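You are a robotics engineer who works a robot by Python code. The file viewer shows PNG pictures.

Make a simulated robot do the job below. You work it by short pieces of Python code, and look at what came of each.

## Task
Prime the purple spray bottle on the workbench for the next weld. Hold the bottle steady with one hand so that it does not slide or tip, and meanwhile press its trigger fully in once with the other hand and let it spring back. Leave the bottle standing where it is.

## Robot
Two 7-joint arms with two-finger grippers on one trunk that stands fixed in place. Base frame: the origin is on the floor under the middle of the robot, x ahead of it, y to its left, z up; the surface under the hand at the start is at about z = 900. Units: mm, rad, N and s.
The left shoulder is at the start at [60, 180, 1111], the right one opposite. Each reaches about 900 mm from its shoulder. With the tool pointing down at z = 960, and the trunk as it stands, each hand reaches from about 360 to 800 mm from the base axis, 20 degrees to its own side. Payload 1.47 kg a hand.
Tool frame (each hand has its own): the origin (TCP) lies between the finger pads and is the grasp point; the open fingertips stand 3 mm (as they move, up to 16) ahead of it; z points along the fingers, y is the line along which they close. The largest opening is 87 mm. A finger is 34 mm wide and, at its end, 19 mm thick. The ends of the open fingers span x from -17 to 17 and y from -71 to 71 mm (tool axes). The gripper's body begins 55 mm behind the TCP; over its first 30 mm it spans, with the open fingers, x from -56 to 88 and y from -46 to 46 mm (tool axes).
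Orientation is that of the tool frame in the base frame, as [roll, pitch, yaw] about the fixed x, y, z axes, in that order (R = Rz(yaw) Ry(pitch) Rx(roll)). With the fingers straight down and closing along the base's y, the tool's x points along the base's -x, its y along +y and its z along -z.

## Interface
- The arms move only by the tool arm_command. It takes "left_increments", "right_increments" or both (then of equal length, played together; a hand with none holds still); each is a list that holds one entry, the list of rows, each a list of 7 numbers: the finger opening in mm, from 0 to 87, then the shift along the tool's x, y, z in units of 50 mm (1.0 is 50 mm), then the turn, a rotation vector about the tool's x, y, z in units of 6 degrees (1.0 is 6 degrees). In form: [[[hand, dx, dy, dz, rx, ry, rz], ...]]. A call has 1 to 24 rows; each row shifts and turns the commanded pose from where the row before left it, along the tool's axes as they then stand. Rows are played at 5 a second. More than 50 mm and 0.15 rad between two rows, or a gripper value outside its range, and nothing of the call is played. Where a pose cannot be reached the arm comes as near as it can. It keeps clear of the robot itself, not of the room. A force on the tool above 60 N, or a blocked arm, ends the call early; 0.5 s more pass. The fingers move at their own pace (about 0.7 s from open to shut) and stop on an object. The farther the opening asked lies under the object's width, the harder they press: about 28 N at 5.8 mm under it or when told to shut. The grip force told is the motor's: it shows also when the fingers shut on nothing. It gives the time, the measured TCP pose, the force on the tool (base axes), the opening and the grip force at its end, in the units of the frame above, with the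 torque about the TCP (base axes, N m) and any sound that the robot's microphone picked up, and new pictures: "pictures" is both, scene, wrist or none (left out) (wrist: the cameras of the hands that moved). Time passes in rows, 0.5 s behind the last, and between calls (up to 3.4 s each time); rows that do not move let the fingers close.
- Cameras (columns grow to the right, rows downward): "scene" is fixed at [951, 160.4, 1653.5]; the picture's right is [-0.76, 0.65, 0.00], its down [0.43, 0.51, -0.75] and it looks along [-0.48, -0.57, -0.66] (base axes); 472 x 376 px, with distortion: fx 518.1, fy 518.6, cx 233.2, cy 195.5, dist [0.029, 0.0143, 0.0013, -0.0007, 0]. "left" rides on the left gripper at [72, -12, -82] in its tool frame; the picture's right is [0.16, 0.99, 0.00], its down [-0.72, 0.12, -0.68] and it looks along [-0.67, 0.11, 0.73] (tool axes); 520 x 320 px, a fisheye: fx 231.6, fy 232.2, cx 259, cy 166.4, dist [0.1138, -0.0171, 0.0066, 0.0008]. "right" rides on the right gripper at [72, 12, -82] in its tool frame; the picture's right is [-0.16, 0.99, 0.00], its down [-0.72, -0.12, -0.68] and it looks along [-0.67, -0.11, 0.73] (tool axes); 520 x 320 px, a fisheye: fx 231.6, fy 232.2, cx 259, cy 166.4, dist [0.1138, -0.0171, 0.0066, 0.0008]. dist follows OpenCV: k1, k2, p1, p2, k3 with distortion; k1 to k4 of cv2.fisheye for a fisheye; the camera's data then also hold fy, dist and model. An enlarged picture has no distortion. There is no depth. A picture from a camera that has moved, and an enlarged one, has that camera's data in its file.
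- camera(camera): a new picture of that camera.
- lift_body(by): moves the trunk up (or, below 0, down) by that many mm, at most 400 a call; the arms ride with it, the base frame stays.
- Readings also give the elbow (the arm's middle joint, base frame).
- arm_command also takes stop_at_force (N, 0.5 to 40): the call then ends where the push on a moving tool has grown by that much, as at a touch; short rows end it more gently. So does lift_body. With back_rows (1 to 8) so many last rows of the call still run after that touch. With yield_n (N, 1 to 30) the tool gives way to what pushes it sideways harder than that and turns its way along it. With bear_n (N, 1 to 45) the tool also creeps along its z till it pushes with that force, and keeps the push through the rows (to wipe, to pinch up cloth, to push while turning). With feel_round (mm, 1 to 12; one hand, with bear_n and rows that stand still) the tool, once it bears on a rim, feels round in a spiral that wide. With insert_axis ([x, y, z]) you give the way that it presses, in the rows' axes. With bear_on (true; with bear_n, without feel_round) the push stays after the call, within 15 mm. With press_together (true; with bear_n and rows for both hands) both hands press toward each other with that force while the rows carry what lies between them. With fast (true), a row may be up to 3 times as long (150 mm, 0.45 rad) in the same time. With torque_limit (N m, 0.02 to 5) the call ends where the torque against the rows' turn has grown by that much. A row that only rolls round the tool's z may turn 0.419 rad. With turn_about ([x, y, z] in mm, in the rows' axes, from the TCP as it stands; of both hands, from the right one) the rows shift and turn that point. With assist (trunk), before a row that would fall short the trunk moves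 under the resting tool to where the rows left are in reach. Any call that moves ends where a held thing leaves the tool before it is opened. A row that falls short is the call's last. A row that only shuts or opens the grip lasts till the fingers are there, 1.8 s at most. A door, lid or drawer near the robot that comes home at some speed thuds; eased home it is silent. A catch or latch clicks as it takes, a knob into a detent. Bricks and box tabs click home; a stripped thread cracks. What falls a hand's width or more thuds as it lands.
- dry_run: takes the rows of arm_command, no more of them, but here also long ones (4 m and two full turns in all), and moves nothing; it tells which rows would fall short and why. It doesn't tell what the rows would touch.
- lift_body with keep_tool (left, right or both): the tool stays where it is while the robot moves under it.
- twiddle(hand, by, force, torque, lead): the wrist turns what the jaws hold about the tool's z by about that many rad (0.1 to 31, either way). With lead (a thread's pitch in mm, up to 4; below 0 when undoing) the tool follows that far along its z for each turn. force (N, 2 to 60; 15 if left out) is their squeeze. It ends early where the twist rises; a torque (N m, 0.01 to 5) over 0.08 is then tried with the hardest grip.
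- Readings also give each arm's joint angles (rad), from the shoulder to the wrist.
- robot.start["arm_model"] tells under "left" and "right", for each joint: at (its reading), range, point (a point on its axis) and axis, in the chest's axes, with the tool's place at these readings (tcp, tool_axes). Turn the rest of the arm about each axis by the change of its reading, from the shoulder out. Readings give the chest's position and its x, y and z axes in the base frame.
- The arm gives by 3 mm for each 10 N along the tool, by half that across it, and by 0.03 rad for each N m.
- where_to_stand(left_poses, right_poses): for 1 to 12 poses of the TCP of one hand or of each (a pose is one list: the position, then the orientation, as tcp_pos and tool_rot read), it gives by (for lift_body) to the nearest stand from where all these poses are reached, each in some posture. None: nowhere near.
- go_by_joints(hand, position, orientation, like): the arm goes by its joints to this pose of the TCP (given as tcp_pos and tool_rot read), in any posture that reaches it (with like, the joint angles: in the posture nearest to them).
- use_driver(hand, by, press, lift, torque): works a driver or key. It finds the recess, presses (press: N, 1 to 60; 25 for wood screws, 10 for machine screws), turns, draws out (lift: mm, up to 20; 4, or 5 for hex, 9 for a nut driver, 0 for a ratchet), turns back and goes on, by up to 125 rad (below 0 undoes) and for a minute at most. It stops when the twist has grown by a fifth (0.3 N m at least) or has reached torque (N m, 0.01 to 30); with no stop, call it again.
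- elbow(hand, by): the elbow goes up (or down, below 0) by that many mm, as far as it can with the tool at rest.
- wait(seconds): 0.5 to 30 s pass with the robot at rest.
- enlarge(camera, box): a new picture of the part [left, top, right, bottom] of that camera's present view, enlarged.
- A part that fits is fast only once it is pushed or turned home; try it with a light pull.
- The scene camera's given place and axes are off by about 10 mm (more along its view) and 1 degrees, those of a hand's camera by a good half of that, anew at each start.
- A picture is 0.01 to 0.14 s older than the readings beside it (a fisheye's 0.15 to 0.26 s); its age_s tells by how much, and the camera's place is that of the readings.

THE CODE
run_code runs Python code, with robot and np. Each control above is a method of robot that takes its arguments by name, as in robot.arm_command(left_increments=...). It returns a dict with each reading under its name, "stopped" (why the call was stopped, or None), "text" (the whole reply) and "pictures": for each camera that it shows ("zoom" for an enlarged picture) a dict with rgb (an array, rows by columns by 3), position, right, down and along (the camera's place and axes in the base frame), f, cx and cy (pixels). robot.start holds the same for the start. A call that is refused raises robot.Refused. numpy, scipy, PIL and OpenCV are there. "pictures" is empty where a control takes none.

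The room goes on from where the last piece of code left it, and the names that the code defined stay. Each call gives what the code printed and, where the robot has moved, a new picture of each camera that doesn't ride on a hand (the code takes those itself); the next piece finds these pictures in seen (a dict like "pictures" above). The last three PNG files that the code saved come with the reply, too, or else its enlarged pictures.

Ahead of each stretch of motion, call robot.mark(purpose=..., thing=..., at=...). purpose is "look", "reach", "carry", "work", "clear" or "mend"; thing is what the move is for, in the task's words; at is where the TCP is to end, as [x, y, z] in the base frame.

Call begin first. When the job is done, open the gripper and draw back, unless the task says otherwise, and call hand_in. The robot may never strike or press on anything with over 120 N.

Request:
begin()

```text
The code runs in /workdir/runs/start0.
t: 0.0
left_tcp_pos: [558.5, 6.9, 1167.5]
left_tool_rot: [-3.14, 0.001, -3.14]
left_wrist_force: [0.7, 0.2, 0.2]
left_ft_torque: [0.01, 0.05, 0.0]
left_opening: 87.0
left_grasp_force: 0.1
left_joint angles: [-0.45, 0.597, 0.016, 1.401, -0.332, 1.318, 0.578]
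left_elbow: [273.2, 176.8, 1410.3]
right_tcp_pos: [378.7, -488.6, 1142.2]
right_tool_rot: [3.141, 0.0, -3.141]
right_wrist_force: [-0.6, 0.1, 0.1]
right_ft_torque: [0.02, 0.02, 0.01]
right_opening: 86.9
right_grasp_force: 0.1
right_joint angles: [0.489, 0.03, -0.105, 1.791, -0.314, 1.138, -0.487]
right_elbow: [103.9, -328.6, 1443.4]
trunk travel left (down, up): [-111.0, 119.0]
chest position: [29.8, -0.7, 1111.2]
chest axes: [[1.0, 0.0, 0.0], [0.0, 1.0, 0.0], [0.0, 0.0, 1.0]]
at 0 s; pictures: scene
```

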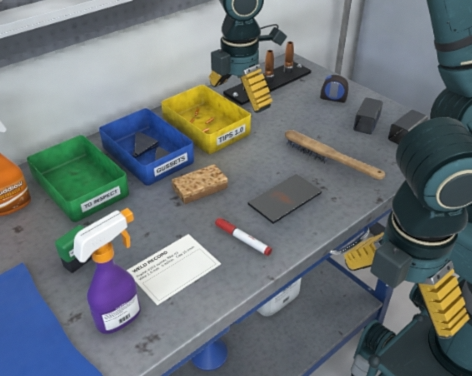

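```python
from PIL import Image
import json
print(robot.start.keys())
print(robot.start['arm_model'])
def save(p,name,s=1):
    im=Image.fromarray(p['rgb'])
    if s!=1: im=im.resize((im.width*s,im.height*s),Image.LANCZOS)
    im.save(name)
def info(p): return {k:(v if k!='rgb' else v.shape) for k,v in p.items()}
z=robot.enlarge(camera='scene',box=[40,190,190,350]); print(z.keys()); zp=z['pictures']['zoom']; print(info(zp)); save(zp,'z.png')
l=robot.camera(camera='left'); lp=l['pictures']['left']; print(info(lp)); save(lp,'l.png',2)
r=robot.camera(camera='right'); rp=r['pictures']['right']; print(info(rp)); save(rp,'r.png',2)
print(info(robot.start['pictures']['scene']))
```

```text
dict_keys(['stopped', 'text', 't', 'left_tcp_pos', 'left_tool_rot', 'left_wrist_force', 'left_ft_torque', 'left_opening', 'left_grasp_force', 'left_joint angles', 'left_elbow', 'right_tcp_pos', 'right_tool_rot', 'right_wrist_force', 'right_ft_torque', 'right_opening', 'right_grasp_force', 'right_joint angles', 'right_elbow', 'trunk travel left (down, up)', 'chest position', 'chest axes', 'pictures', 'arm_model'])
{'left': {'at': [-0.45029, 0.59778, 0.01623, 1.40063, -0.33196, 1.31825, 0.57735], 'range': [[-2.25147, 2.25147], [-1.46608, 2.05949], [-2.56563, 2.56563], [0.03491, 2.56563], [-2.86234, 2.86234], [-2.00713, 2.00713], [-3.00197, 3.00197]], 'point': [[30.0, 122.9, -155.6], [30.0, 179.7, 0.0], [85.3, 185.5, 94.0], [242.1, 178.7, 298.2], [343.5, 127.4, 305.8], [529.1, 6.8, 249.0], [529.1, 6.8, 179.0]], 'axis': [[0.0, 0.3429, 0.9394], [0.4352, 0.8457, -0.3087], [-0.5067, -0.0534, -0.8605], [0.4472, 0.837, -0.3152], [-0.8122, 0.5276, 0.2488], [0.5448, 0.8385, 0.0004], [-0.0011, 0.0003, 1.0]], 'slides': [False, False, False, False, False, False, False], 'tcp': [529.3, 6.8, 56.6], 'tool_axes':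 [[-1.0, -0.0012, -0.0011], [-0.0012, 1.0, -0.0003], [0.0011, -0.0003, -1.0]]}, 'right': {'at': [0.48869, 0.03002, -0.10472, 1.79141, -0.31486, 1.13865, -0.4866], 'range': [[-2.25147, 2.25147], [-1.46608, 2.05949], [-2.56563, 2.56563], [0.03491, 2.56563], [-2.86234, 2.86234], [-2.00713, 2.00713], [-3.00197, 3.00197]], 'point': [[30.0, -122.9, -155.6], [30.0, -179.7, 0.0], [32.9, -218.6, 102.0], [70.7, -328.6, 331.8], [164.8, -391.5, 319.2], [348.2, -488.5, 223.5], [348.2, -488.5, 153.5]], 'axis': [[0.0, 0.3429, -0.9394], [0.4695, 0.8294, 0.3028], [0.0265, -0.356, 0.9341], [0.5591, 0.7799, 0.2814], [0.8028, -0.4244, -0.4188], [0.4675, 0.884, 0.0001], [0.0, 0.0001, -1.0]], 'slides': [False, False, False, False, False, False, False], 'tcp': [348.2, -488.4, 31.1], 'tool_axes': [[-1.0, -0.0001, 0.0], [-0.0001, 1.0, 0.0001], [0.0, 0.0001, -1.0]]}}
dict_keys(['stopped', 'text', '2.36 times; it has an f, cx and cy of its own', 'pictures'])
{'position': array([ 951. ,  160.4, 1653.5]), 'right': array([-0.7627,  0.6467,  0.    ]), 'down': array([ 0.429 ,  0.506 , -0.7482]), 'along': array([-0.4839, -0.5707, -0.6634]), 'f': 1223.9, 'cx': 513.8, 'cy': 13.1, 'age_s': 0.072, 'rgb': (376, 472, 3)}
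{'position': array([ 484.5,   -4.2, 1250.7]), 'right': array([-1.594e-01,  9.873e-01,  1.000e-04]), 'down': array([0.7241, 0.1168, 0.6797]), 'along': array([ 0.671 ,  0.1084, -0.7335]), 'f': 231.6, 'cx': 259.0, 'cy': 166.4, 'fy': 232.2, 'dist': array([ 0.1138, -0.0171,  0.0066,  0.0008]), 'model': 'fisheye', 'age_s': 0.211, 'rgb': (320, 520, 3)}
{'position': array([ 306.5, -477. , 1225.1]), 'right': array([1.572e-01, 9.876e-01, 3.000e-04]), 'down': array([ 0.7247, -0.1155,  0.6793]), 'along': array([ 0.6709, -0.1065, -0.7339]), 'f': 231.6, 'cx': 259.0, 'cy': 166.4, 'fy': 232.2, 'dist': array([ 0.1138, -0.0171,  0.0066,  0.0008]), 'model': 'fisheye', 'age_s': 0.187, 'rgb': (320, 520, 3)}
{'position': array([ 951. ,  160.4, 1653.5]), 'right': array([-0.7627,  0.6467,  0.    ]), 'down': array([ 0.429 ,  0.506 , -0.7482]), 'along': array([-0.4839, -0.5707, -0.6634]), 'f': 518.1, 'cx': 233.2, 'cy': 195.5, 'fy': 518.6, 'dist': array([ 0.029 ,  0.0143,  0.0013, -0.0007,  0.    ]), 'model': 'radial', 'age_s': 0.072, 'rgb': (376, 472, 3)}
at 0 s; pictures: z.png, l.png, r.png
```

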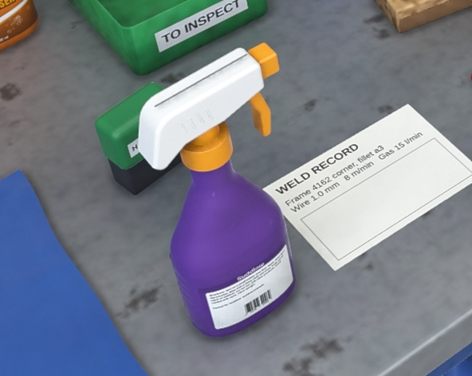

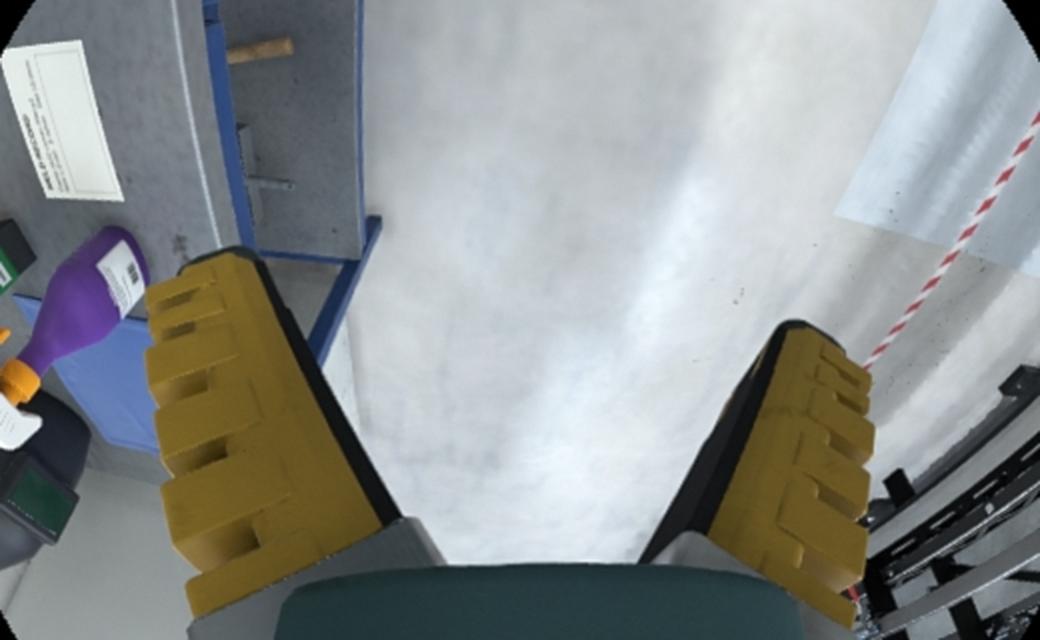

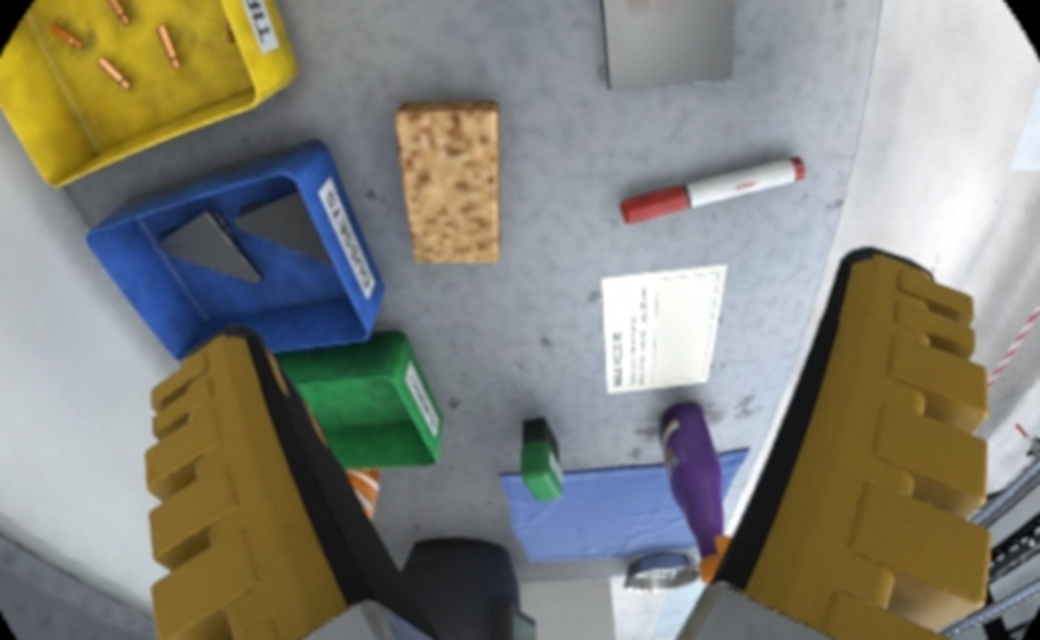

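```python
import cv2
from scipy.spatial.transform import Rotation as Rot
def ray(p,u,v):
    K=np.array([[p['f'],0,p['cx']],[0,p.get('fy',p['f']),p['cy']],[0,0,1.]])
    pt=np.array([[[u,v]]],float)
    if p.get('model')=='fisheye': n=cv2.fisheye.undistortPoints(pt,K,np.array(p['dist'])).ravel()
    elif p.get('model')=='radial': n=cv2.undistortPoints(pt,K,np.array(p['dist'])).ravel()
    else: n=[(u-p['cx'])/p['f'],(v-p['cy'])/p['f']]
    d=n[0]*p['right']+n[1]*p['down']+p['along']
    return np.array(p['position'],float),d/np.linalg.norm(d)
def onz(p,u,v,z):
    o,d=ray(p,u,v); return o+d*(z-o[2])/d[2]
def tri(*rs):
    A=np.zeros((3,3));b=np.zeros(3)
    for o,d in rs:
        M=np.eye(3)-np.outer(d,d);A+=M;b+=M@o
    x=np.linalg.solve(A,b)
    return x.round(1),[round(float(np.linalg.norm(np.cross(x-o,d))),1) for o,d in rs]
def proj(p,X):
    X=np.atleast_2d(X)-p['position']
    c=np.stack([X@p['right'],X@p['down'],X@p['along']],1)
    K=np.array([[p['f'],0,p['cx']],[0,p.get('fy',p['f']),p['cy']],[0,0,1.]])
    if p.get('model')=='fisheye':
        r=np.hypot(c[:,0],c[:,1]); th=np.arctan2(r,c[:,2]); k=p['dist']
        td=th*(1+k[0]*th**2+k[1]*th**4+k[2]*th**6+k[3]*th**8)
        return np.stack([K[0,0]*td*c[:,0]/r+K[0,2],K[1,1]*td*c[:,1]/r+K[1,2]],1)
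    d=np.array(p['dist']) if p.get('model')=='radial' else np.zeros(5)
    return cv2.projectPoints(c,np.zeros(3),np.zeros(3),K,d)[0].reshape(-1,2)
sp=robot.start['pictures']['scene']
z1=robot.enlarge(camera='scene',box=[62,200,150,270])['pictures']['zoom']; save(z1,'z1.png',2)
z2=robot.enlarge(camera='left',box=[0,100,110,240])['pictures']['zoom']; save(z2,'z2.png',2)
z3=robot.enlarge(camera='right',box=[300,185,400,305])['pictures']['zoom']; save(z3,'z3.png',2)
for q in (z1,z2,z3): print(info(q))
# card corners
print(tri(ray(zp,410,104),ray(lp,81/2,40/2),ray(rp,727/2,265/2)))
print(tri(ray(zp,334,270),ray(lp,123/2,202/2),ray(rp,708/2,381/2)))
print(tri(ray(sp,220,264),ray(lp,81/2,40/2),ray(rp,727/2,265/2)))
print(tri(ray(zp,410,104),ray(rp,601/2,278/2)))
```

```text
{'position': array([ 951. ,  160.4, 1653.5]), 'right': array([-0.7627,  0.6467,  0.    ]), 'down': array([ 0.429 ,  0.506 , -0.7482]), 'along': array([-0.4839, -0.5707, -0.6634]), 'f': 2789.8, 'cx': 918.5, 'cy': -23.8, 'age_s': 0.072, 'rgb': (376, 472, 3)}
{'position': array([ 484.5,   -4.2, 1250.7]), 'right': array([-1.594e-01,  9.873e-01,  1.000e-04]), 'down': array([0.7241, 0.1168, 0.6797]), 'along': array([ 0.671 ,  0.1084, -0.7335]), 'f': 551.3, 'cx': 911.5, 'cy': 246.3, 'age_s': 0.211, 'rgb': (520, 520, 3)}
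{'position': array([ 306.5, -477. , 1225.1]), 'right': array([1.572e-01, 9.876e-01, 3.000e-04]), 'down': array([ 0.7247, -0.1155,  0.6793]), 'along': array([ 0.6709, -0.1065, -0.7339]), 'f': 815.3, 'cx': -111.9, 'cy': -66.2, 'age_s': 0.187, 'rgb': (520, 520, 3)}
(array([ 549.4, -366.4,  929.4]), [57.2, 31.2, 30.3])
(array([ 692. , -339.6,  914.6]), [6.5, 4.0, 5.4])
(array([ 546.3, -340.9,  911.6]), [9.3, 4.5, 6.7])
(array([ 548. , -446. ,  907.7]), [3.4, 3.4])
at 0 s; pictures: z1.png, z2.png, z3.png
```

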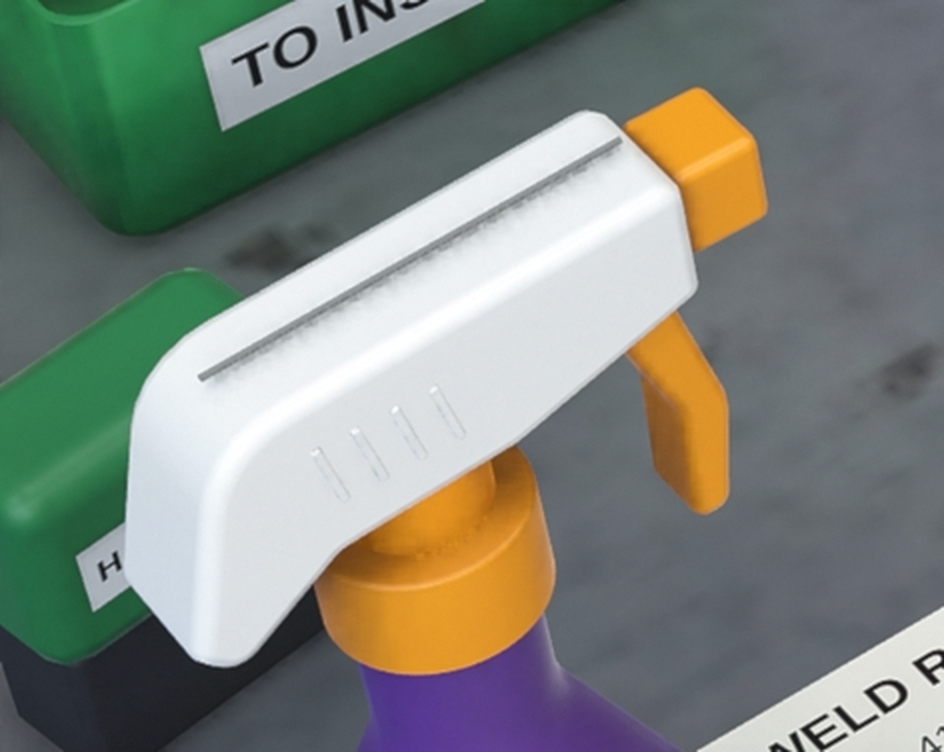

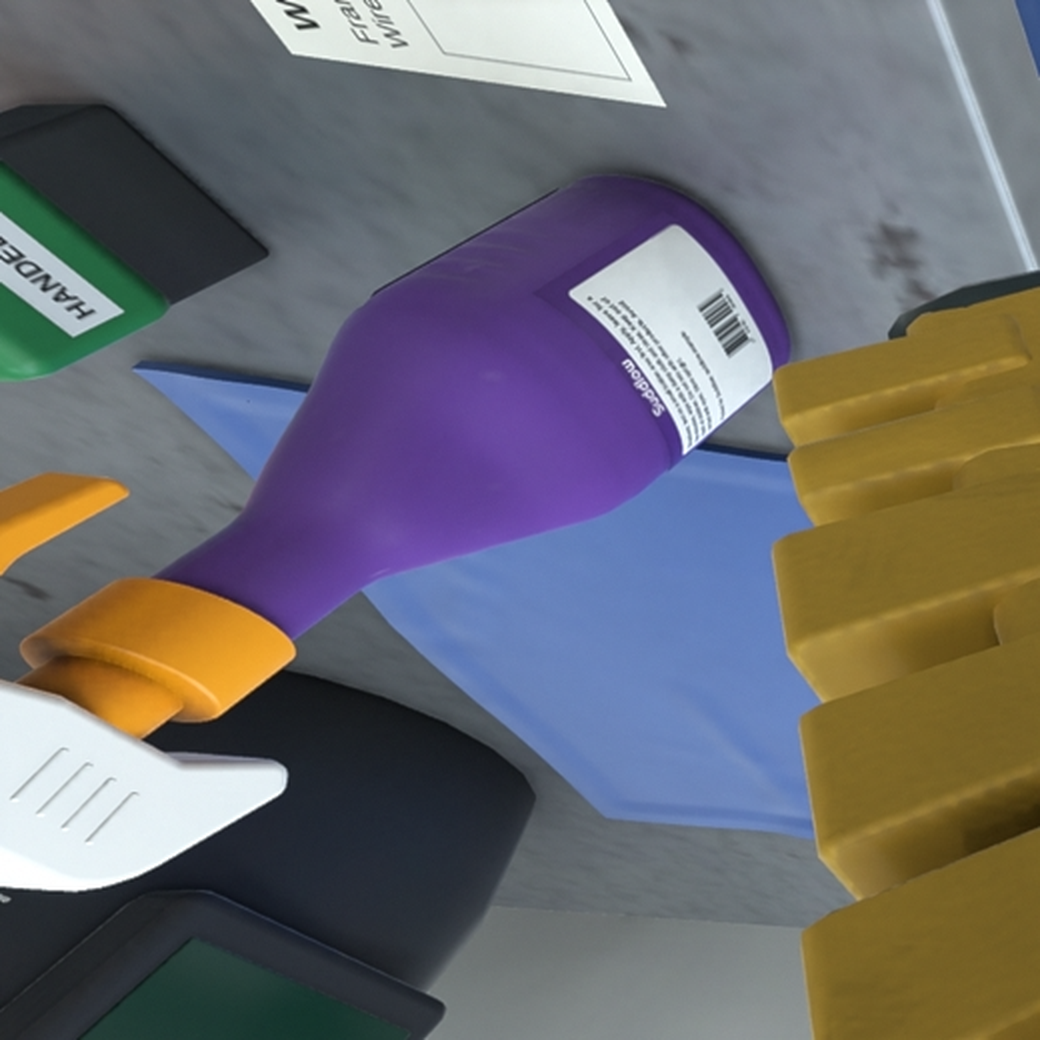

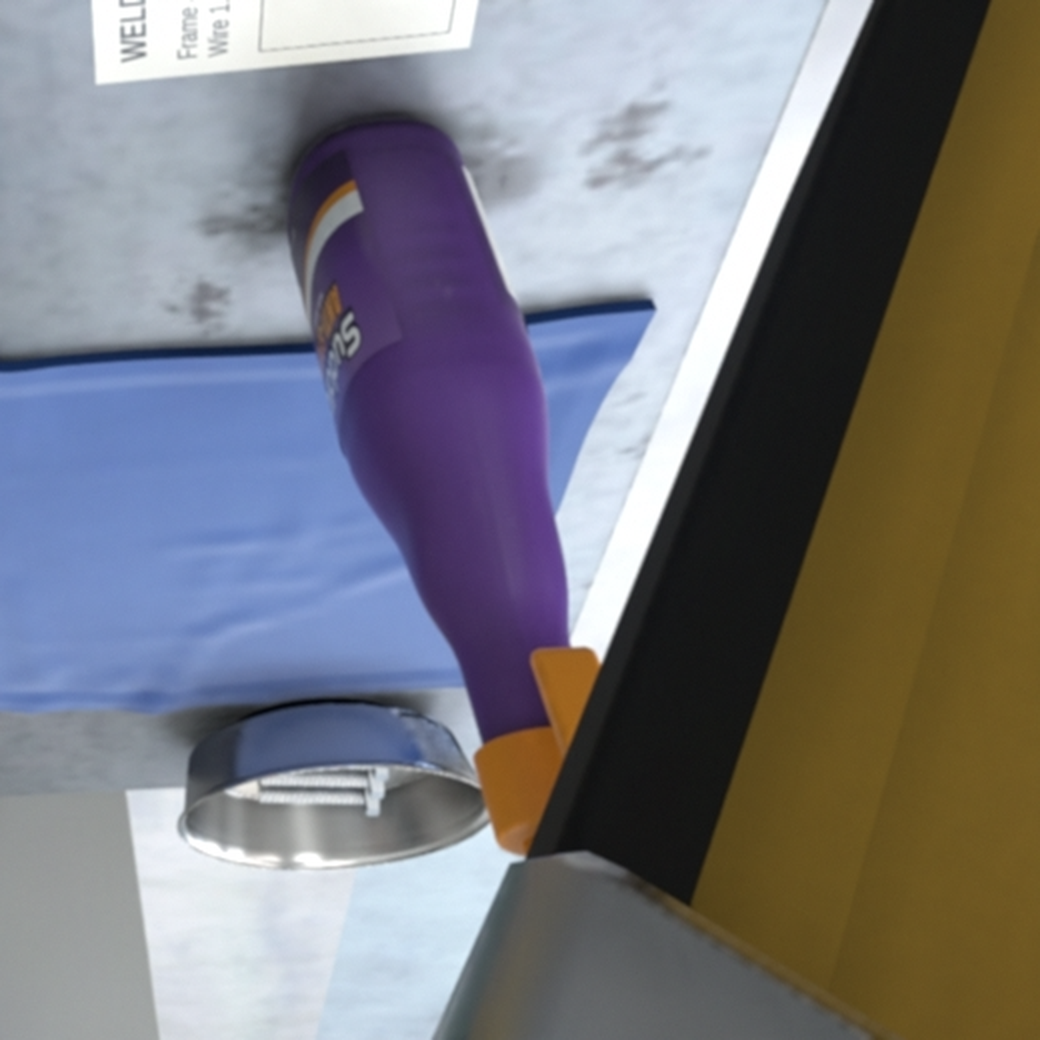

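```python
print('trigger tip',tri(ray(z1,708/2,508/2),ray(z2,124/2,490/2),ray(z3,564/2,650/2)))
print('tail',tri(ray(z1,215/2,662/2),ray(z2,284/2,782/2)))
print('card',tri(ray(z2,664/2,105/2),ray(z3,470/2,46/2)),tri(ray(z2,294/2,54/2),ray(z3,97/2,84/2)))
a1=robot.enlarge(camera='scene',box=[110,205,285,315])['pictures']['zoom']; save(a1,'z1.png',2)
a2=robot.enlarge(camera='left',box=[0,10,100,110])['pictures']['zoom']; save(a2,'z2.png',2)
a3=robot.enlarge(camera='right',box=[285,70,415,205])['pictures']['zoom']; save(a3,'z3.png',2)
```

```text
trigger tip (array([ 719.4, -358.9, 1067.3]), [3.6, 4.9, 3.9])
tail (array([ 795.7, -357.8, 1090.2]), [2.1, 2.1])
card (array([ 685.2, -336.9,  918.2]), [1.0, 1.0]) (array([ 687.5, -441.9,  915.9]), [1.5, 1.5])
at 0 s; pictures: z1.png, z2.png, z3.png
```

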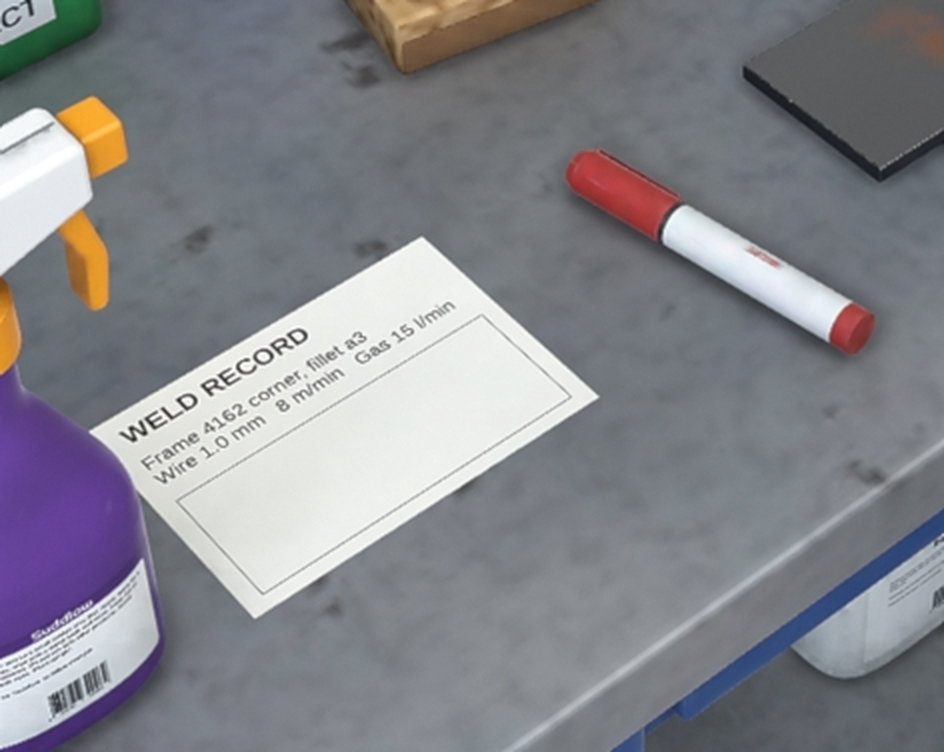

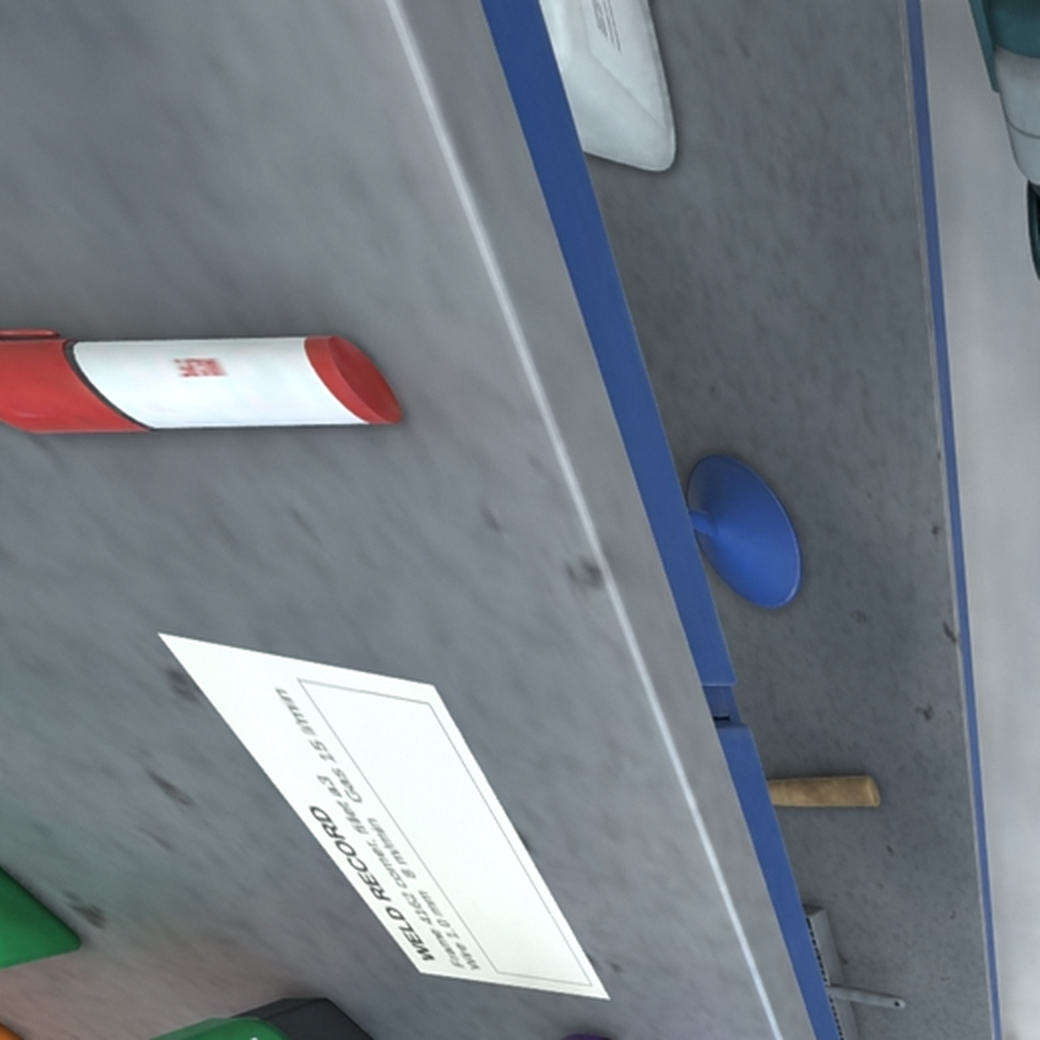

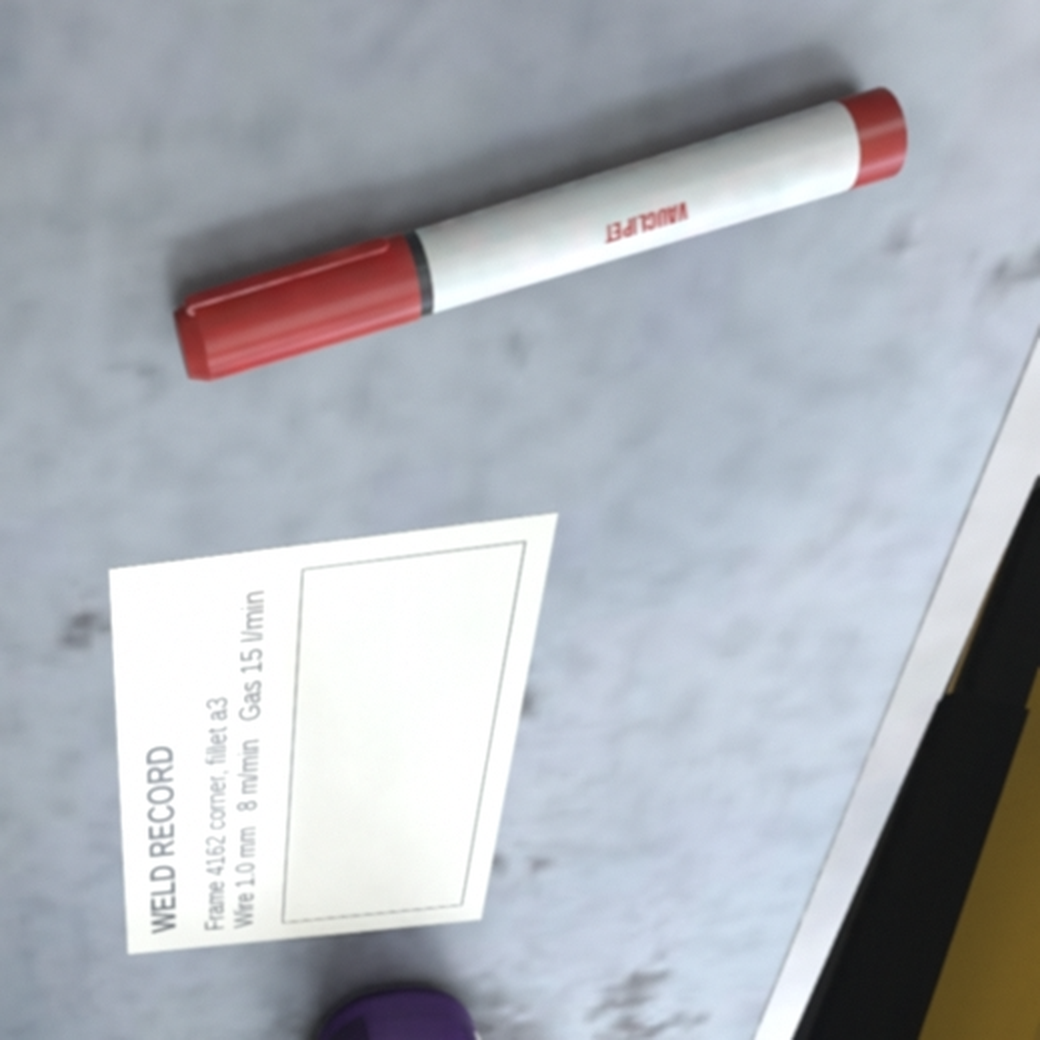

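```python
b1=robot.enlarge(camera='left',box=[0,145,40,240])['pictures']['zoom']; save(b1,'z1.png',2); print(info(b1))
b2=robot.enlarge(camera='scene',box=[190,30,300,120])['pictures']['zoom']; save(b2,'z2.png',2)
b3=robot.enlarge(camera='scene',box=[310,215,472,350])['pictures']['zoom']; save(b3,'z3.png',2)
for s in (-1,1):
    print(proj(b2,np.array([378.7,-488.6+s*43.5,1139.2]))*2, proj(b3,np.array([558.5,6.9+s*43.5,1164.5]))*2)
```

```text
{'position': array([ 484.5,   -4.2, 1250.7]), 'right': array([-1.594e-01,  9.873e-01,  1.000e-04]), 'down': array([0.7241, 0.1168, 0.6797]), 'along': array([ 0.671 ,  0.1084, -0.7335]), 'f': 865.4, 'cx': 1495.2, 'cy': 114.0, 'age_s': 0.211, 'rgb': (520, 520, 3)}
[[323.70314063 479.10882407]] [[388.70643043 344.97254028]]
[[575.10313563 631.09207243]] [[739.90651372 605.13636915]]
at 0 s; pictures: z1.png, z2.png, z3.png
```

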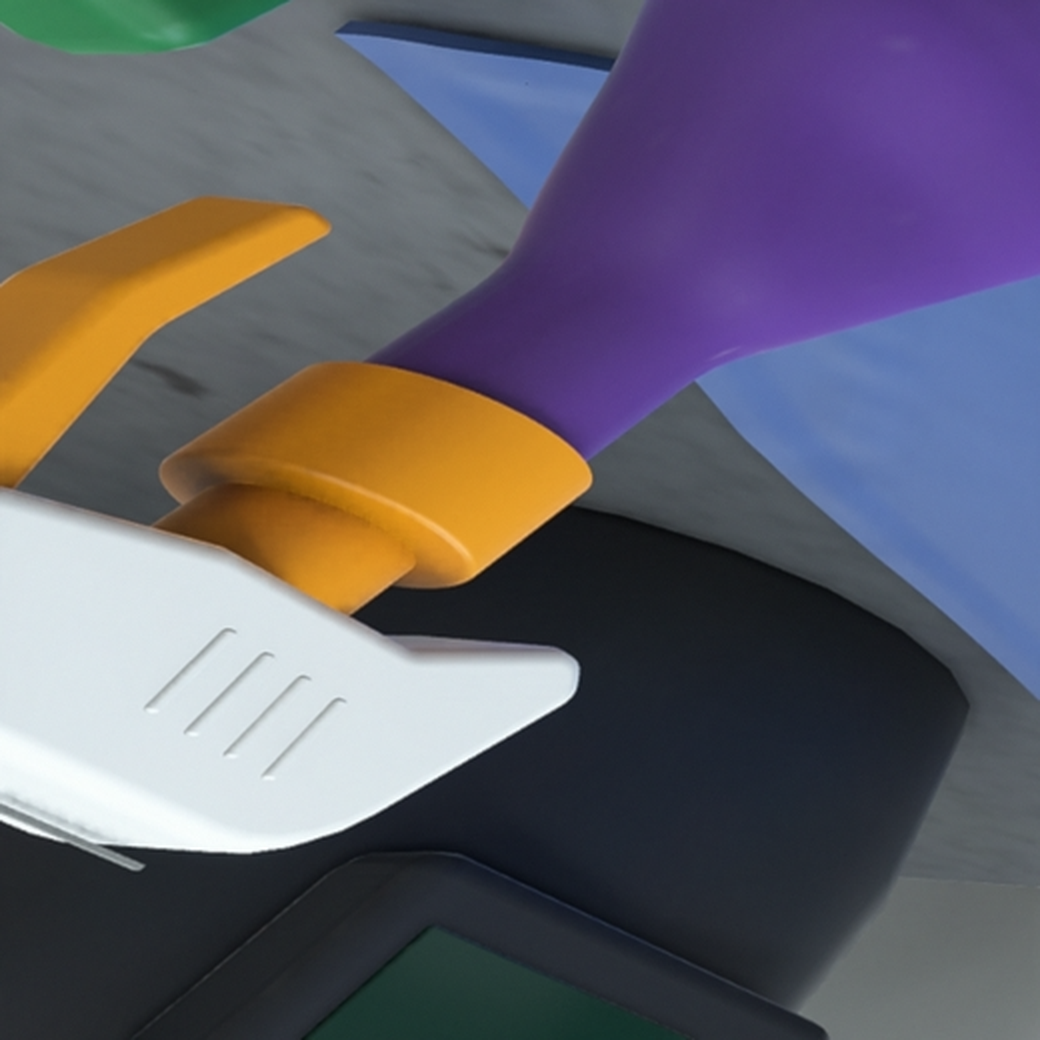

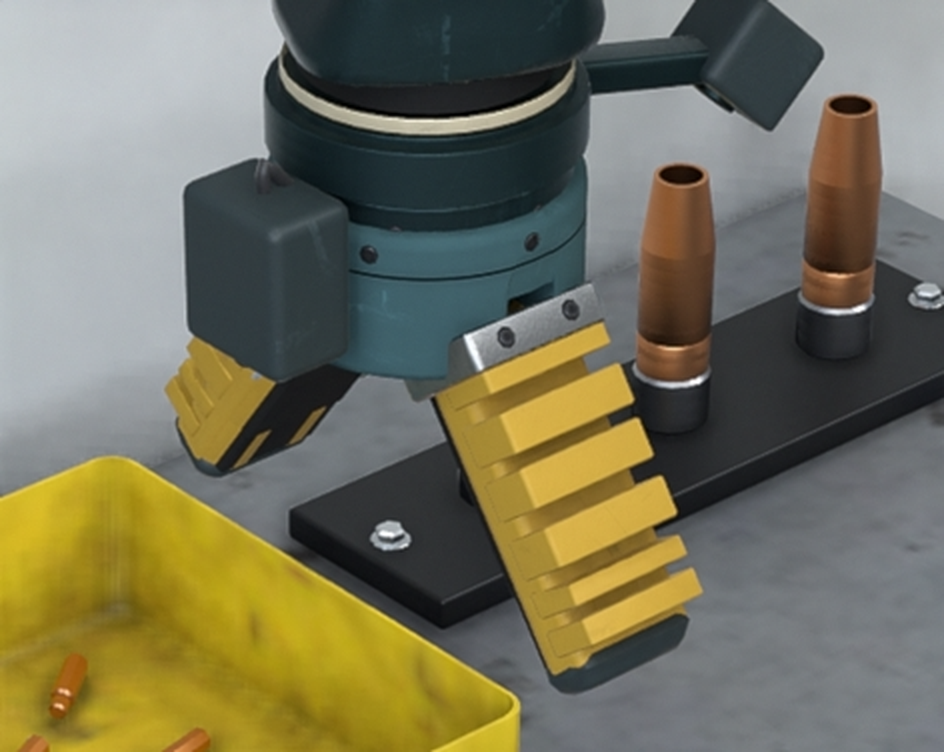

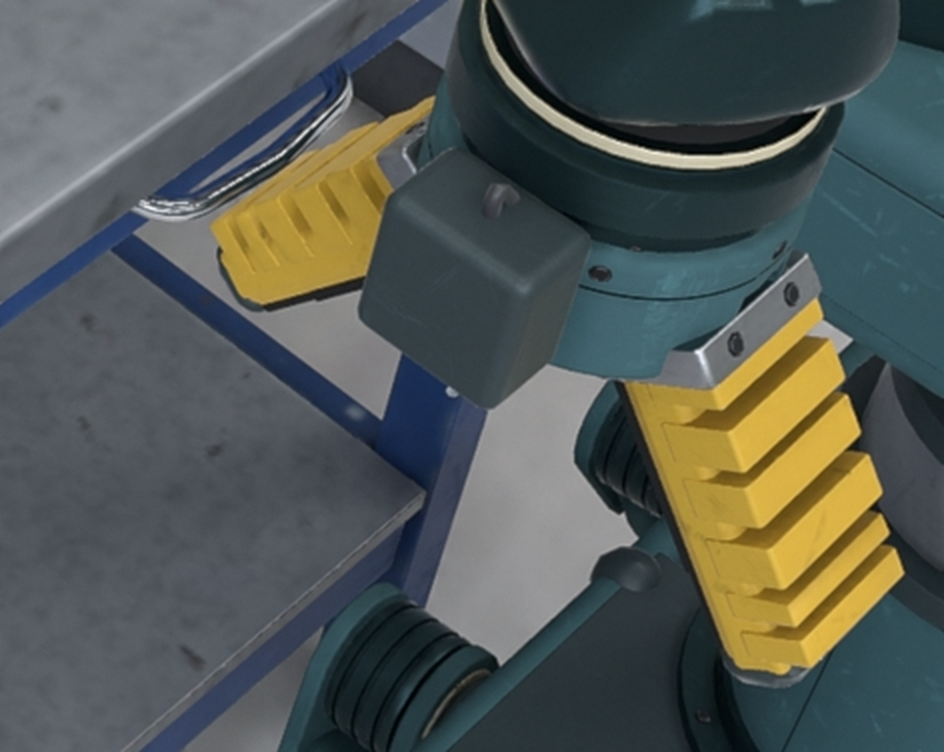

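```python
from scipy.optimize import least_squares
def TR(rd,h): return np.array(rd[h+'_tcp_pos'],float),Rot.from_euler('xyz',rd[h+'_tool_rot']).as_matrix()
for q in (sp,zp,z1,a1,b2,b3): q['cam']=0
for q in (lp,z2,a2,b1): q['cam']=1
for q in (rp,z3,a3): q['cam']=2
def corr(p,C):
    c=C[p['cam']]; M=np.stack([p['right'],p['down'],p['along']],1)
    M2=M@Rot.from_rotvec(c[3:]).as_matrix()
    q=dict(p); q['position']=p['position']+M@c[:3]; q['right'],q['down'],q['along']=M2.T
    return q
H=lambda p,u,v,s=2:(p,(u+.5)/s-.5,(v+.5)/s-.5)
obs={
'C1':[H(a1,422,237),H(a2,159,633),H(a3,109,570)],
'C2':[H(a1,599,397),H(a2,434,686),H(a3,558,513)],
'C3':[H(a1,254,618),H(a2,609,998),H(a3,481,919)],
'C4':[H(a2,420,973),H(a3,128,954)],
'CI1':[H(a1,484,314),H(a2,298,679),H(a3,303,570)],
'CI2':[H(a1,571,397),H(a2,430,703),H(a3,526,541)],
'CI3':[H(a1,264,594),H(a2,587,984),H(a3,462,904)],
'CI4':[H(a1,177,501),H(a2,496,972),H(a3,283,922)],
'cloth':[H(zp,21,170,1),H(z2,133,367),H(rp,500,475)],
'g1':[H(z1,316,450),H(b1,268,778)],'g4':[H(z1,434,387),H(b1,151,712)],
'h1':[H(z1,345,502),H(b1,340,699)],'h4':[H(z1,462,438),H(b1,229,629)],
'seamR':[H(z1,200,378),H(b1,141,867)],
'tipN':[H(z1,714,507),H(b1,322,222),H(z3,592,652)],
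}
def BA(obs,ztab=(900,5)):
    names=list(obs); X0=np.array([tri(*[ray(*o) for o in obs[n]])[0] for n in names])
    def f(x):
        C=x[:18].reshape(3,6); zt=x[18]; X=x[19:].reshape(-1,3); r=[]
        for n,P in zip(names,X):
            for p,u,v in obs[n]:
                o,d=ray(corr(p,C),u,v); e=(P-o)/np.linalg.norm(P-o)
                r+=list(np.cross(e,d)/(0.001 if n[0] in 'Cgh' else 0.002))
            if n[0]=='C': r.append((P[2]-zt)/0.3)
        r.append((zt-ztab[0])/ztab[1])
        for i,s in enumerate((1,.55,.55)):
            r+=list(C[i,:3]/(7*s))+list(C[i,3:]/(0.012*s))
        return np.array(r)
    s=least_squares(f,np.r_[np.zeros(18),905,X0.ravel()],x_scale='jac')
    return s.x[:18].reshape(3,6),s.x[18],dict(zip(names,s.x[19:].reshape(-1,3))),s.cost
np.set_printoptions(precision=3,suppress=True)
for zt in ((900,50),(900,4)):
    C,ztb,P,cost=BA(obs,zt); print(C,ztb,cost)
    for n in P: print(n,P[n].round(1))
    print(np.linalg.norm(P['C1']-P['C2']),np.linalg.norm(P['C3']-P['C2']))
for s in (-1,1):
    print(proj(corr(b2,C),np.array([378.7,-488.6+s*58,1139.2]))*2, proj(corr(b3,C),np.array([558.5,6.9+s*58,1164.5]))*2)
print('seam front',onz(corr(z1,C),620/2,141/2,P['seamR'][2]))
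```

```text
[[ 5.92  -5.222 -4.618  0.005  0.008  0.002]
 [-1.428  1.285 -2.884  0.011 -0.001 -0.001]
 [ 0.747 -2.024  5.209  0.001 -0.007 -0.003]] 916.8027869114029 9.24597086745425
C1 [ 537.  -446.4  916.7]
C2 [ 537.  -342.4  916.8]
C3 [ 682.2 -342.3  916.8]
C4 [ 683.  -446.1  916.8]
CI1 [ 544.1 -400.3  916.8]
CI2 [ 544.  -348.6  916.8]
CI3 [ 674.1 -349.2  917. ]
CI4 [ 674.9 -400.1  916.8]
cloth [ 818.8 -584.8  920.6]
g1 [ 764.9 -351.5 1124.9]
g4 [ 747.3 -351.4 1125.2]
h1 [ 762.6 -351.9 1113.5]
h4 [ 744.8 -352.  1113.7]
seamR [ 773.4 -363.3 1134.9]
tipN [ 708.8 -357.7 1069.8]
104.03325906812258 145.19103141627463
[[ 5.227 -2.876 -9.009  0.002  0.006  0.002]
 [ 0.189 -0.933  0.265  0.009  0.001  0.   ]
 [-2.095 -5.23   7.316  0.003 -0.009 -0.004]] 907.8711659479047 13.359751747812643
C1 [ 538.2 -449.3  907.8]
C2 [ 538.2 -343.9  907.9]
C3 [ 685.1 -344.   907.8]
C4 [ 686.  -449.1  907.8]
CI1 [ 545.4 -402.6  907.9]
CI2 [ 545.2 -350.3  907.9]
CI3 [ 676.9 -351.   908.1]
CI4 [ 677.8 -402.6  907.9]
cloth [ 823.6 -589.8  911.5]
g1 [ 768.4 -353.2 1119. ]
g4 [ 750.5 -353.1 1119.3]
h1 [ 766.1 -353.7 1107.5]
h4 [ 748.1 -353.7 1107.6]
seamR [ 776.9 -365.2 1129.1]
tipN [ 711.8 -359.6 1063.1]
105.37890002413717 146.95370714635376
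[[233.209 484.608]] [[282.73  316.748]]
[[564.183 686.489]] [[739.552 657.649]]
seam front [ 710.396 -368.722 1129.062]
at 0 s; pictures: none, as the robot has not moved
```

```python
C,ztb,P,cost=BA(obs,(900,2.5)); print(ztb,cost)
for n in ('g1','g4','h1','h4','seamR','tipN'): print(n,P[n].round(1))
def pmask(p):
    h=cv2.cvtColor(p['rgb'],cv2.COLOR_RGB2HSV); return ((h[...,0]>122)&(h[...,0]<150)&(h[...,1]>90)).astype(np.uint8)
def body_pts(x):
    cx,cy,yaw,a,b,n,z1_,z2_,rn,z3_=x
    t=np.linspace(0,2*np.pi,60,endpoint=False); rings=[]
    def ring(a,b,n,z):
        u=a*np.sign(np.cos(t))*abs(np.cos(t))**(2/n); v=b*np.sign(np.sin(t))*abs(np.sin(t))**(2/n)
        return np.stack([cx+u*np.cos(yaw)-v*np.sin(yaw),cy+u*np.sin(yaw)+v*np.cos(yaw),z+0*t],1)
    return [ring(a-3,b-3,n,ztb),ring(a,b,n,ztb+5),ring(a,b,n,z1_),ring(rn+1,rn+1,2,z2_),ring(rn,rn,2,z3_)]
def sil(p,x,S=2):
    q=corr(p,C); R=[proj(q,r) for r in body_pts(x)]
    m=np.zeros((p['rgb'].shape[0]*S,p['rgb'].shape[1]*S),np.uint8)
    for A,B in zip(R[:-1],R[1:]):
        cv2.fillConvexPoly(m,cv2.convexHull((np.r_[A,B]*S*16).astype(np.int32)),255,shift=4)
    return m
edge={ 'zp':(zp,[(170,250),(176,280),(185,312),(198,331),(220,338),(255,324),(285,302),(296,280),(290,240),(283,210),(260,187),(234,169),(189,190),(180,220)],1),
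'z2':(z2,[(610,175),(560,190),(450,250),(350,315),(300,405),(240,513),(180,562),(320,615),(380,578),(500,543),(600,515),(680,462),(760,392),(789,340),(750,250),(690,197)],2),
'z3':(z3,[(390,123),(320,145),(289,210),(310,330),(342,450),(400,545),(450,645),(478,730),(568,620),(550,500),(544,390),(510,290),(462,160),(435,128)],2)}
def res(x):
    r=[]
    for p,pts,s in edge.values():
        q=corr(p,C); R=[proj(q,k) for k in body_pts(x)]
        hs=[cv2.convexHull(np.r_[A,B].astype(np.float32)) for A,B in zip(R[:-1],R[1:])]
        for u,v in pts: r.append(max(cv2.pointPolygonTest(h,(u/s,v/s),True) for h in hs))
    return np.array(r)
x0=np.array([756,-367,0.05,42,28,2.6,990,1050,14,1075.])
s=least_squares(lambda d:res(x0+(d-10)*np.array([1,1,.02,1,1,.1,1,1,1,0])),np.ones(10)*10,diff_step=0.01,loss='soft_l1')
xb=x0+(s.x-10)*np.array([1,1,.02,1,1,.1,1,1,1,0]); print(xb,res(xb).round(1))
ims=[]
for p,_,_ in edge.values():
    im=cv2.resize(p['rgb'],None,fx=2,fy=2); cs,_=cv2.findContours(sil(p,xb),cv2.RETR_EXTERNAL,cv2.CHAIN_APPROX_NONE); cv2.drawContours(im,cs,-1,(255,0,0),2); ims.append(cv2.resize(im,(int(im.shape[1]*600/im.shape[0]),600)))
Image.fromarray(np.hstack(ims)).save('o.png')
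def onplane(p,u,v,P0,n):
    o,d=ray(p,u,v); return o+d*((P0-o)@n)/(d@n)
yaw=xb[2]; nb=np.array([-np.sin(yaw),np.cos(yaw),0]); B0=np.array([xb[0],xb[1],0])
for name,p,u,v,off in [('tip',z1,714,510,6),('knee',z1,727,408,6),('top',z1,683,318,6),('nozzle',z1,767,208,8),('nozzletop',z1,750,135,8),('tail',z1,225,665,11),('headfrontlow',z1,697,290,11),('seamF',z1,620,141,0),('seamR',z1,200,378,0),
  ('tipL',b1,318,213,6),('kneeL',b1,135,290,6),('kneeLback',b1,160,326,6),('tailL',b1,578,680,11)]:
    print(name,onplane(corr(p,C),u/2,v/2,B0+nb*off,nb).round(1))
print('stamp',tri(ray(corr(z2,C),268/2,253/2),ray(corr(zp,C),135,194)),onz(corr(z2,C),268/2,253/2,ztb),onz(corr(z2,C),107/2,105/2,ztb))
print('edge',onz(corr(a1,C),520/2,740/2,ztb),onz(corr(a1,C),940/2,445/2,ztb))
print('pen',onz(corr(a1,C),580/2,170/2,ztb+9),onz(corr(a1,C),860/2,335/2,ztb+9))
```

```text
904.2776922747923 15.00165730908222
g1 [ 769.7 -353.9 1116.6]
g4 [ 751.8 -353.8 1116.9]
h1 [ 767.4 -354.4 1105.1]
h4 [ 749.4 -354.4 1105.2]
seamR [ 778.3 -366.  1126.7]
tipN [ 713.  -360.3 1060.4]
[ 753.148 -366.706    0.028   41.6     26.404    2.4    982.151 1041.849
   12.46  1075.   ] [ 1.1  0.5 -0.1  2.6  0.7  0.2 -1.3 -0.9 -2.  -1.1 -2.1 -0.7  0.5  1.3
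  0.5  0.5  0.  -0.5 -0.   0.5  2.1 -0.1  0.  -0.1 -0.8 -1.1 -0.4  0.3
 -2.  -0.   3.9  2.1  0.  -2.  -1.8  1.4 -1.8 -2.3 -0.5  2.8  0.7  0.4
  0.3  0.2]
tip [ 711.5 -361.9 1057.6]
knee [ 706.5 -362.  1075.7]
top [ 710.7 -361.9 1097. ]
nozzle [ 695.7 -360.3 1110.5]
nozzletop [ 696.4 -360.3 1125.2]
tail [ 789.  -354.7 1087. ]
headfrontlow [ 710.1 -356.9 1106. ]
seamF [ 712.2 -367.9 1128.3]
seamR [ 778.2 -366.  1126.8]
tipL [ 712.9 -361.8 1059. ]
kneeL [ 709.6 -361.9 1078.3]
kneeLback [ 715.1 -361.8 1079.9]
tailL [ 790.  -354.7 1087.4]
stamp (array([ 765.8, -508.9,  905.7]), [0.5, 0.5]) [ 766.906 -510.17   904.278] [ 714.478 -519.428  904.278]
edge [ 648.997 -251.16   904.278] [ 462.115 -250.59   904.278]
pen [ 476.569 -431.328  913.278] [ 453.689 -300.585  913.278]
at 0 s; pictures: o.png
```

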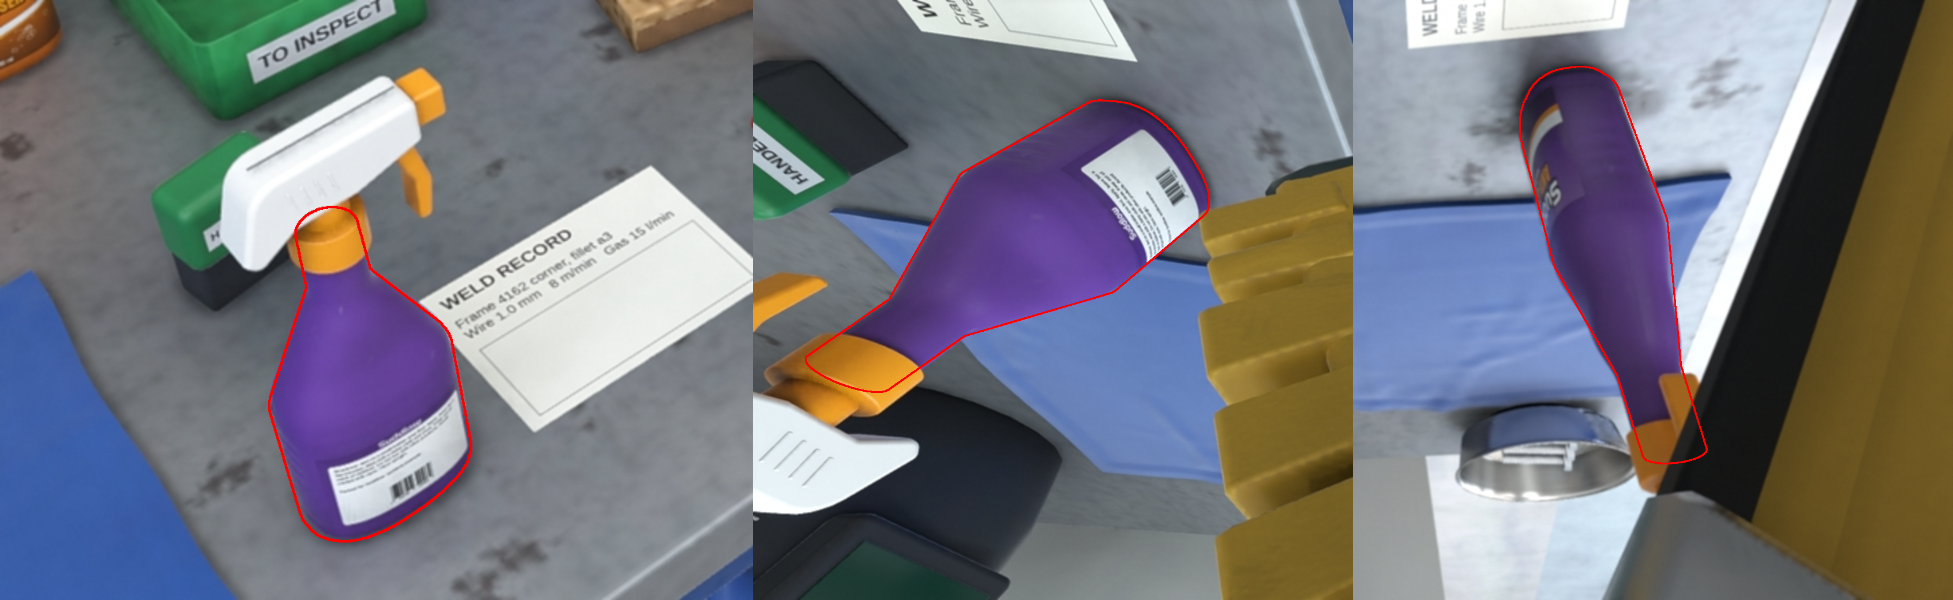

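```python
from scipy.spatial.transform import Slerp
D=np.deg2rad
R0=np.diag([-1.,1,-1])
def Rz(a): return Rot.from_euler('z',a,degrees=True).as_matrix()
def Ry(a): return Rot.from_euler('y',a,degrees=True).as_matrix()
def rows_from(p0,Ra,poses,ops):
    rows=[];p,R=p0,Ra
    for (q,Q),o in zip(poses,ops):
        rows.append([float(o)]+list(map(float,R.T@(q-p)/50))+list(map(float,Rot.from_matrix(R.T@Q).as_rotvec()/D(6)))); p,R=q,Q
    return rows
def prof(n,ramp=0.25):
    t=(np.arange(n)+.5)/n; v=np.minimum(1,np.minimum(t,1-t)/ramp); return np.cumsum(v)/v.sum()
def path(p0,Ra,p1,Rb,n,via=None):
    sl=Slerp([0,1],Rot.from_matrix([Ra,Rb])); out=[]
    for s in np.clip(prof(n),0,1):
        q=p0+(p1-p0)*s if via is None else (1-s)**2*p0+2*s*(1-s)*np.array(via)+s*s*p1
        out.append((q,sl(s).as_matrix()))
    return out
def eul(R): return list(map(float,Rot.from_matrix(R).as_euler('xyz')))
pr0,Rr0=TR(robot.start,'right'); pl0,Rl0=TR(robot.start,'left')
for pitch in (20,24):
    Rg=Rz(1.6)@Ry(-pitch)@R0; G=np.array([761,-366.5,1110.]); pre=G-60*Rg[:,2]
    ps=path(pr0,Rr0,pre,Rg,14,via=[600,-400,1200])+path(pre,Rg,G,Rg,5)
    print(pitch,robot.dry_run(right_increments=[rows_from(pr0,Rr0,ps,[60]*len(ps))])['text'])
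for yw in (-22,-30):
  for roll in (0,90,-90):
    Rl=Rz(yw)@Ry(-95)@R0@Rz(roll); T=np.array([709,-367,1069.])-16*Rl[:,2]; preL=T-np.array([40,-10,0]); E=T+[28,0,0]
    ps=path(pl0,Rl0,preL,Rl,21)+[(T,Rl),(E,Rl)]
    print(yw,roll,Rl[:,0],robot.dry_run(left_increments=[rows_from(pl0,Rl0,ps,[0]*len(ps))])['text'])
    print(robot.where_to_stand(left_poses=[list(map(float,E))+eul(Rl)],right_poses=[list(map(float,G))+eul(Rg)])['text'])
```

```text
20 every row is in reach
24 every row is in reach
-22 0 [ 0.081 -0.033 -0.996] every row is in reach
by: None
-22 90 [ 0.375  0.927 -0.   ] every row is in reach
by: None
-22 -90 [-0.375 -0.927 -0.   ] every row is in reach
by: None
-30 0 [ 0.075 -0.044 -0.996] every row is in reach
by: None
-30 90 [ 0.5    0.866 -0.   ] every row is in reach
by: None
-30 -90 [-0.5   -0.866 -0.   ] every row is in reach
by: None
at 0 s; pictures: scene
```

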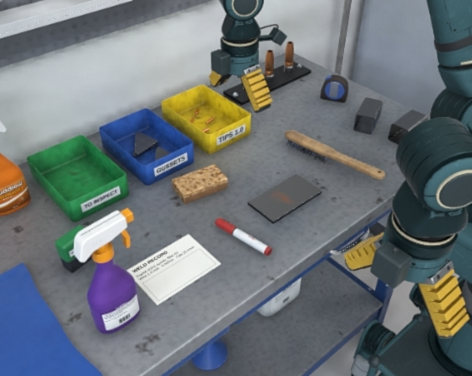

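```python
for pitch in (20,25,30):
    Rg=Rz(1.6)@Ry(-pitch)@R0
    print('R',pitch,robot.where_to_stand(right_poses=[list(map(float,G))+eul(Rg)])['text'])
Rg=Rz(1.6)@Ry(-24)@R0; pre=G-60*Rg[:,2]
for yw in (-22,-30,-38):
  for roll in (0,90):
    Rl=Rz(yw)@Ry(-93)@R0@Rz(roll); T=np.array([709,-367,1069.])-16*Rl[:,2]; preL=T-np.array([40,-10,0]); E=T+[28,0,0]
    print('L',yw,roll,robot.where_to_stand(left_poses=[list(map(float,E))+eul(Rl)])['text'])
    ps=path(pl0,Rl0,preL,Rl,21)+[(T,Rl),(E,Rl)]
    pr=path(pr0,Rr0,pre,Rg,10,via=[600,-400,1200])+path(pre,Rg,G,Rg,3); pr+= [pr[-1]]*(23-len(pr))
    print(robot.dry_run(left_increments=[rows_from(pl0,Rl0,ps,[0]*len(ps))],right_increments=[rows_from(pr0,Rr0,pr,[30]*len(pr))])['text'])
```

```text
R 20 by: 100.0
R 25 by: 100.0
R 30 by: 100.0
L -22 0 by: None
every row is in reach
L -22 90 by: None
every row is in reach
L -30 0 by: 0.0
every row is in reach
L -30 90 by: 0.0
every row is in reach
L -38 0 by: 0.0
every row is in reach
L -38 90 by: 0.0
every row is in reach
at 0 s; pictures: scene
```

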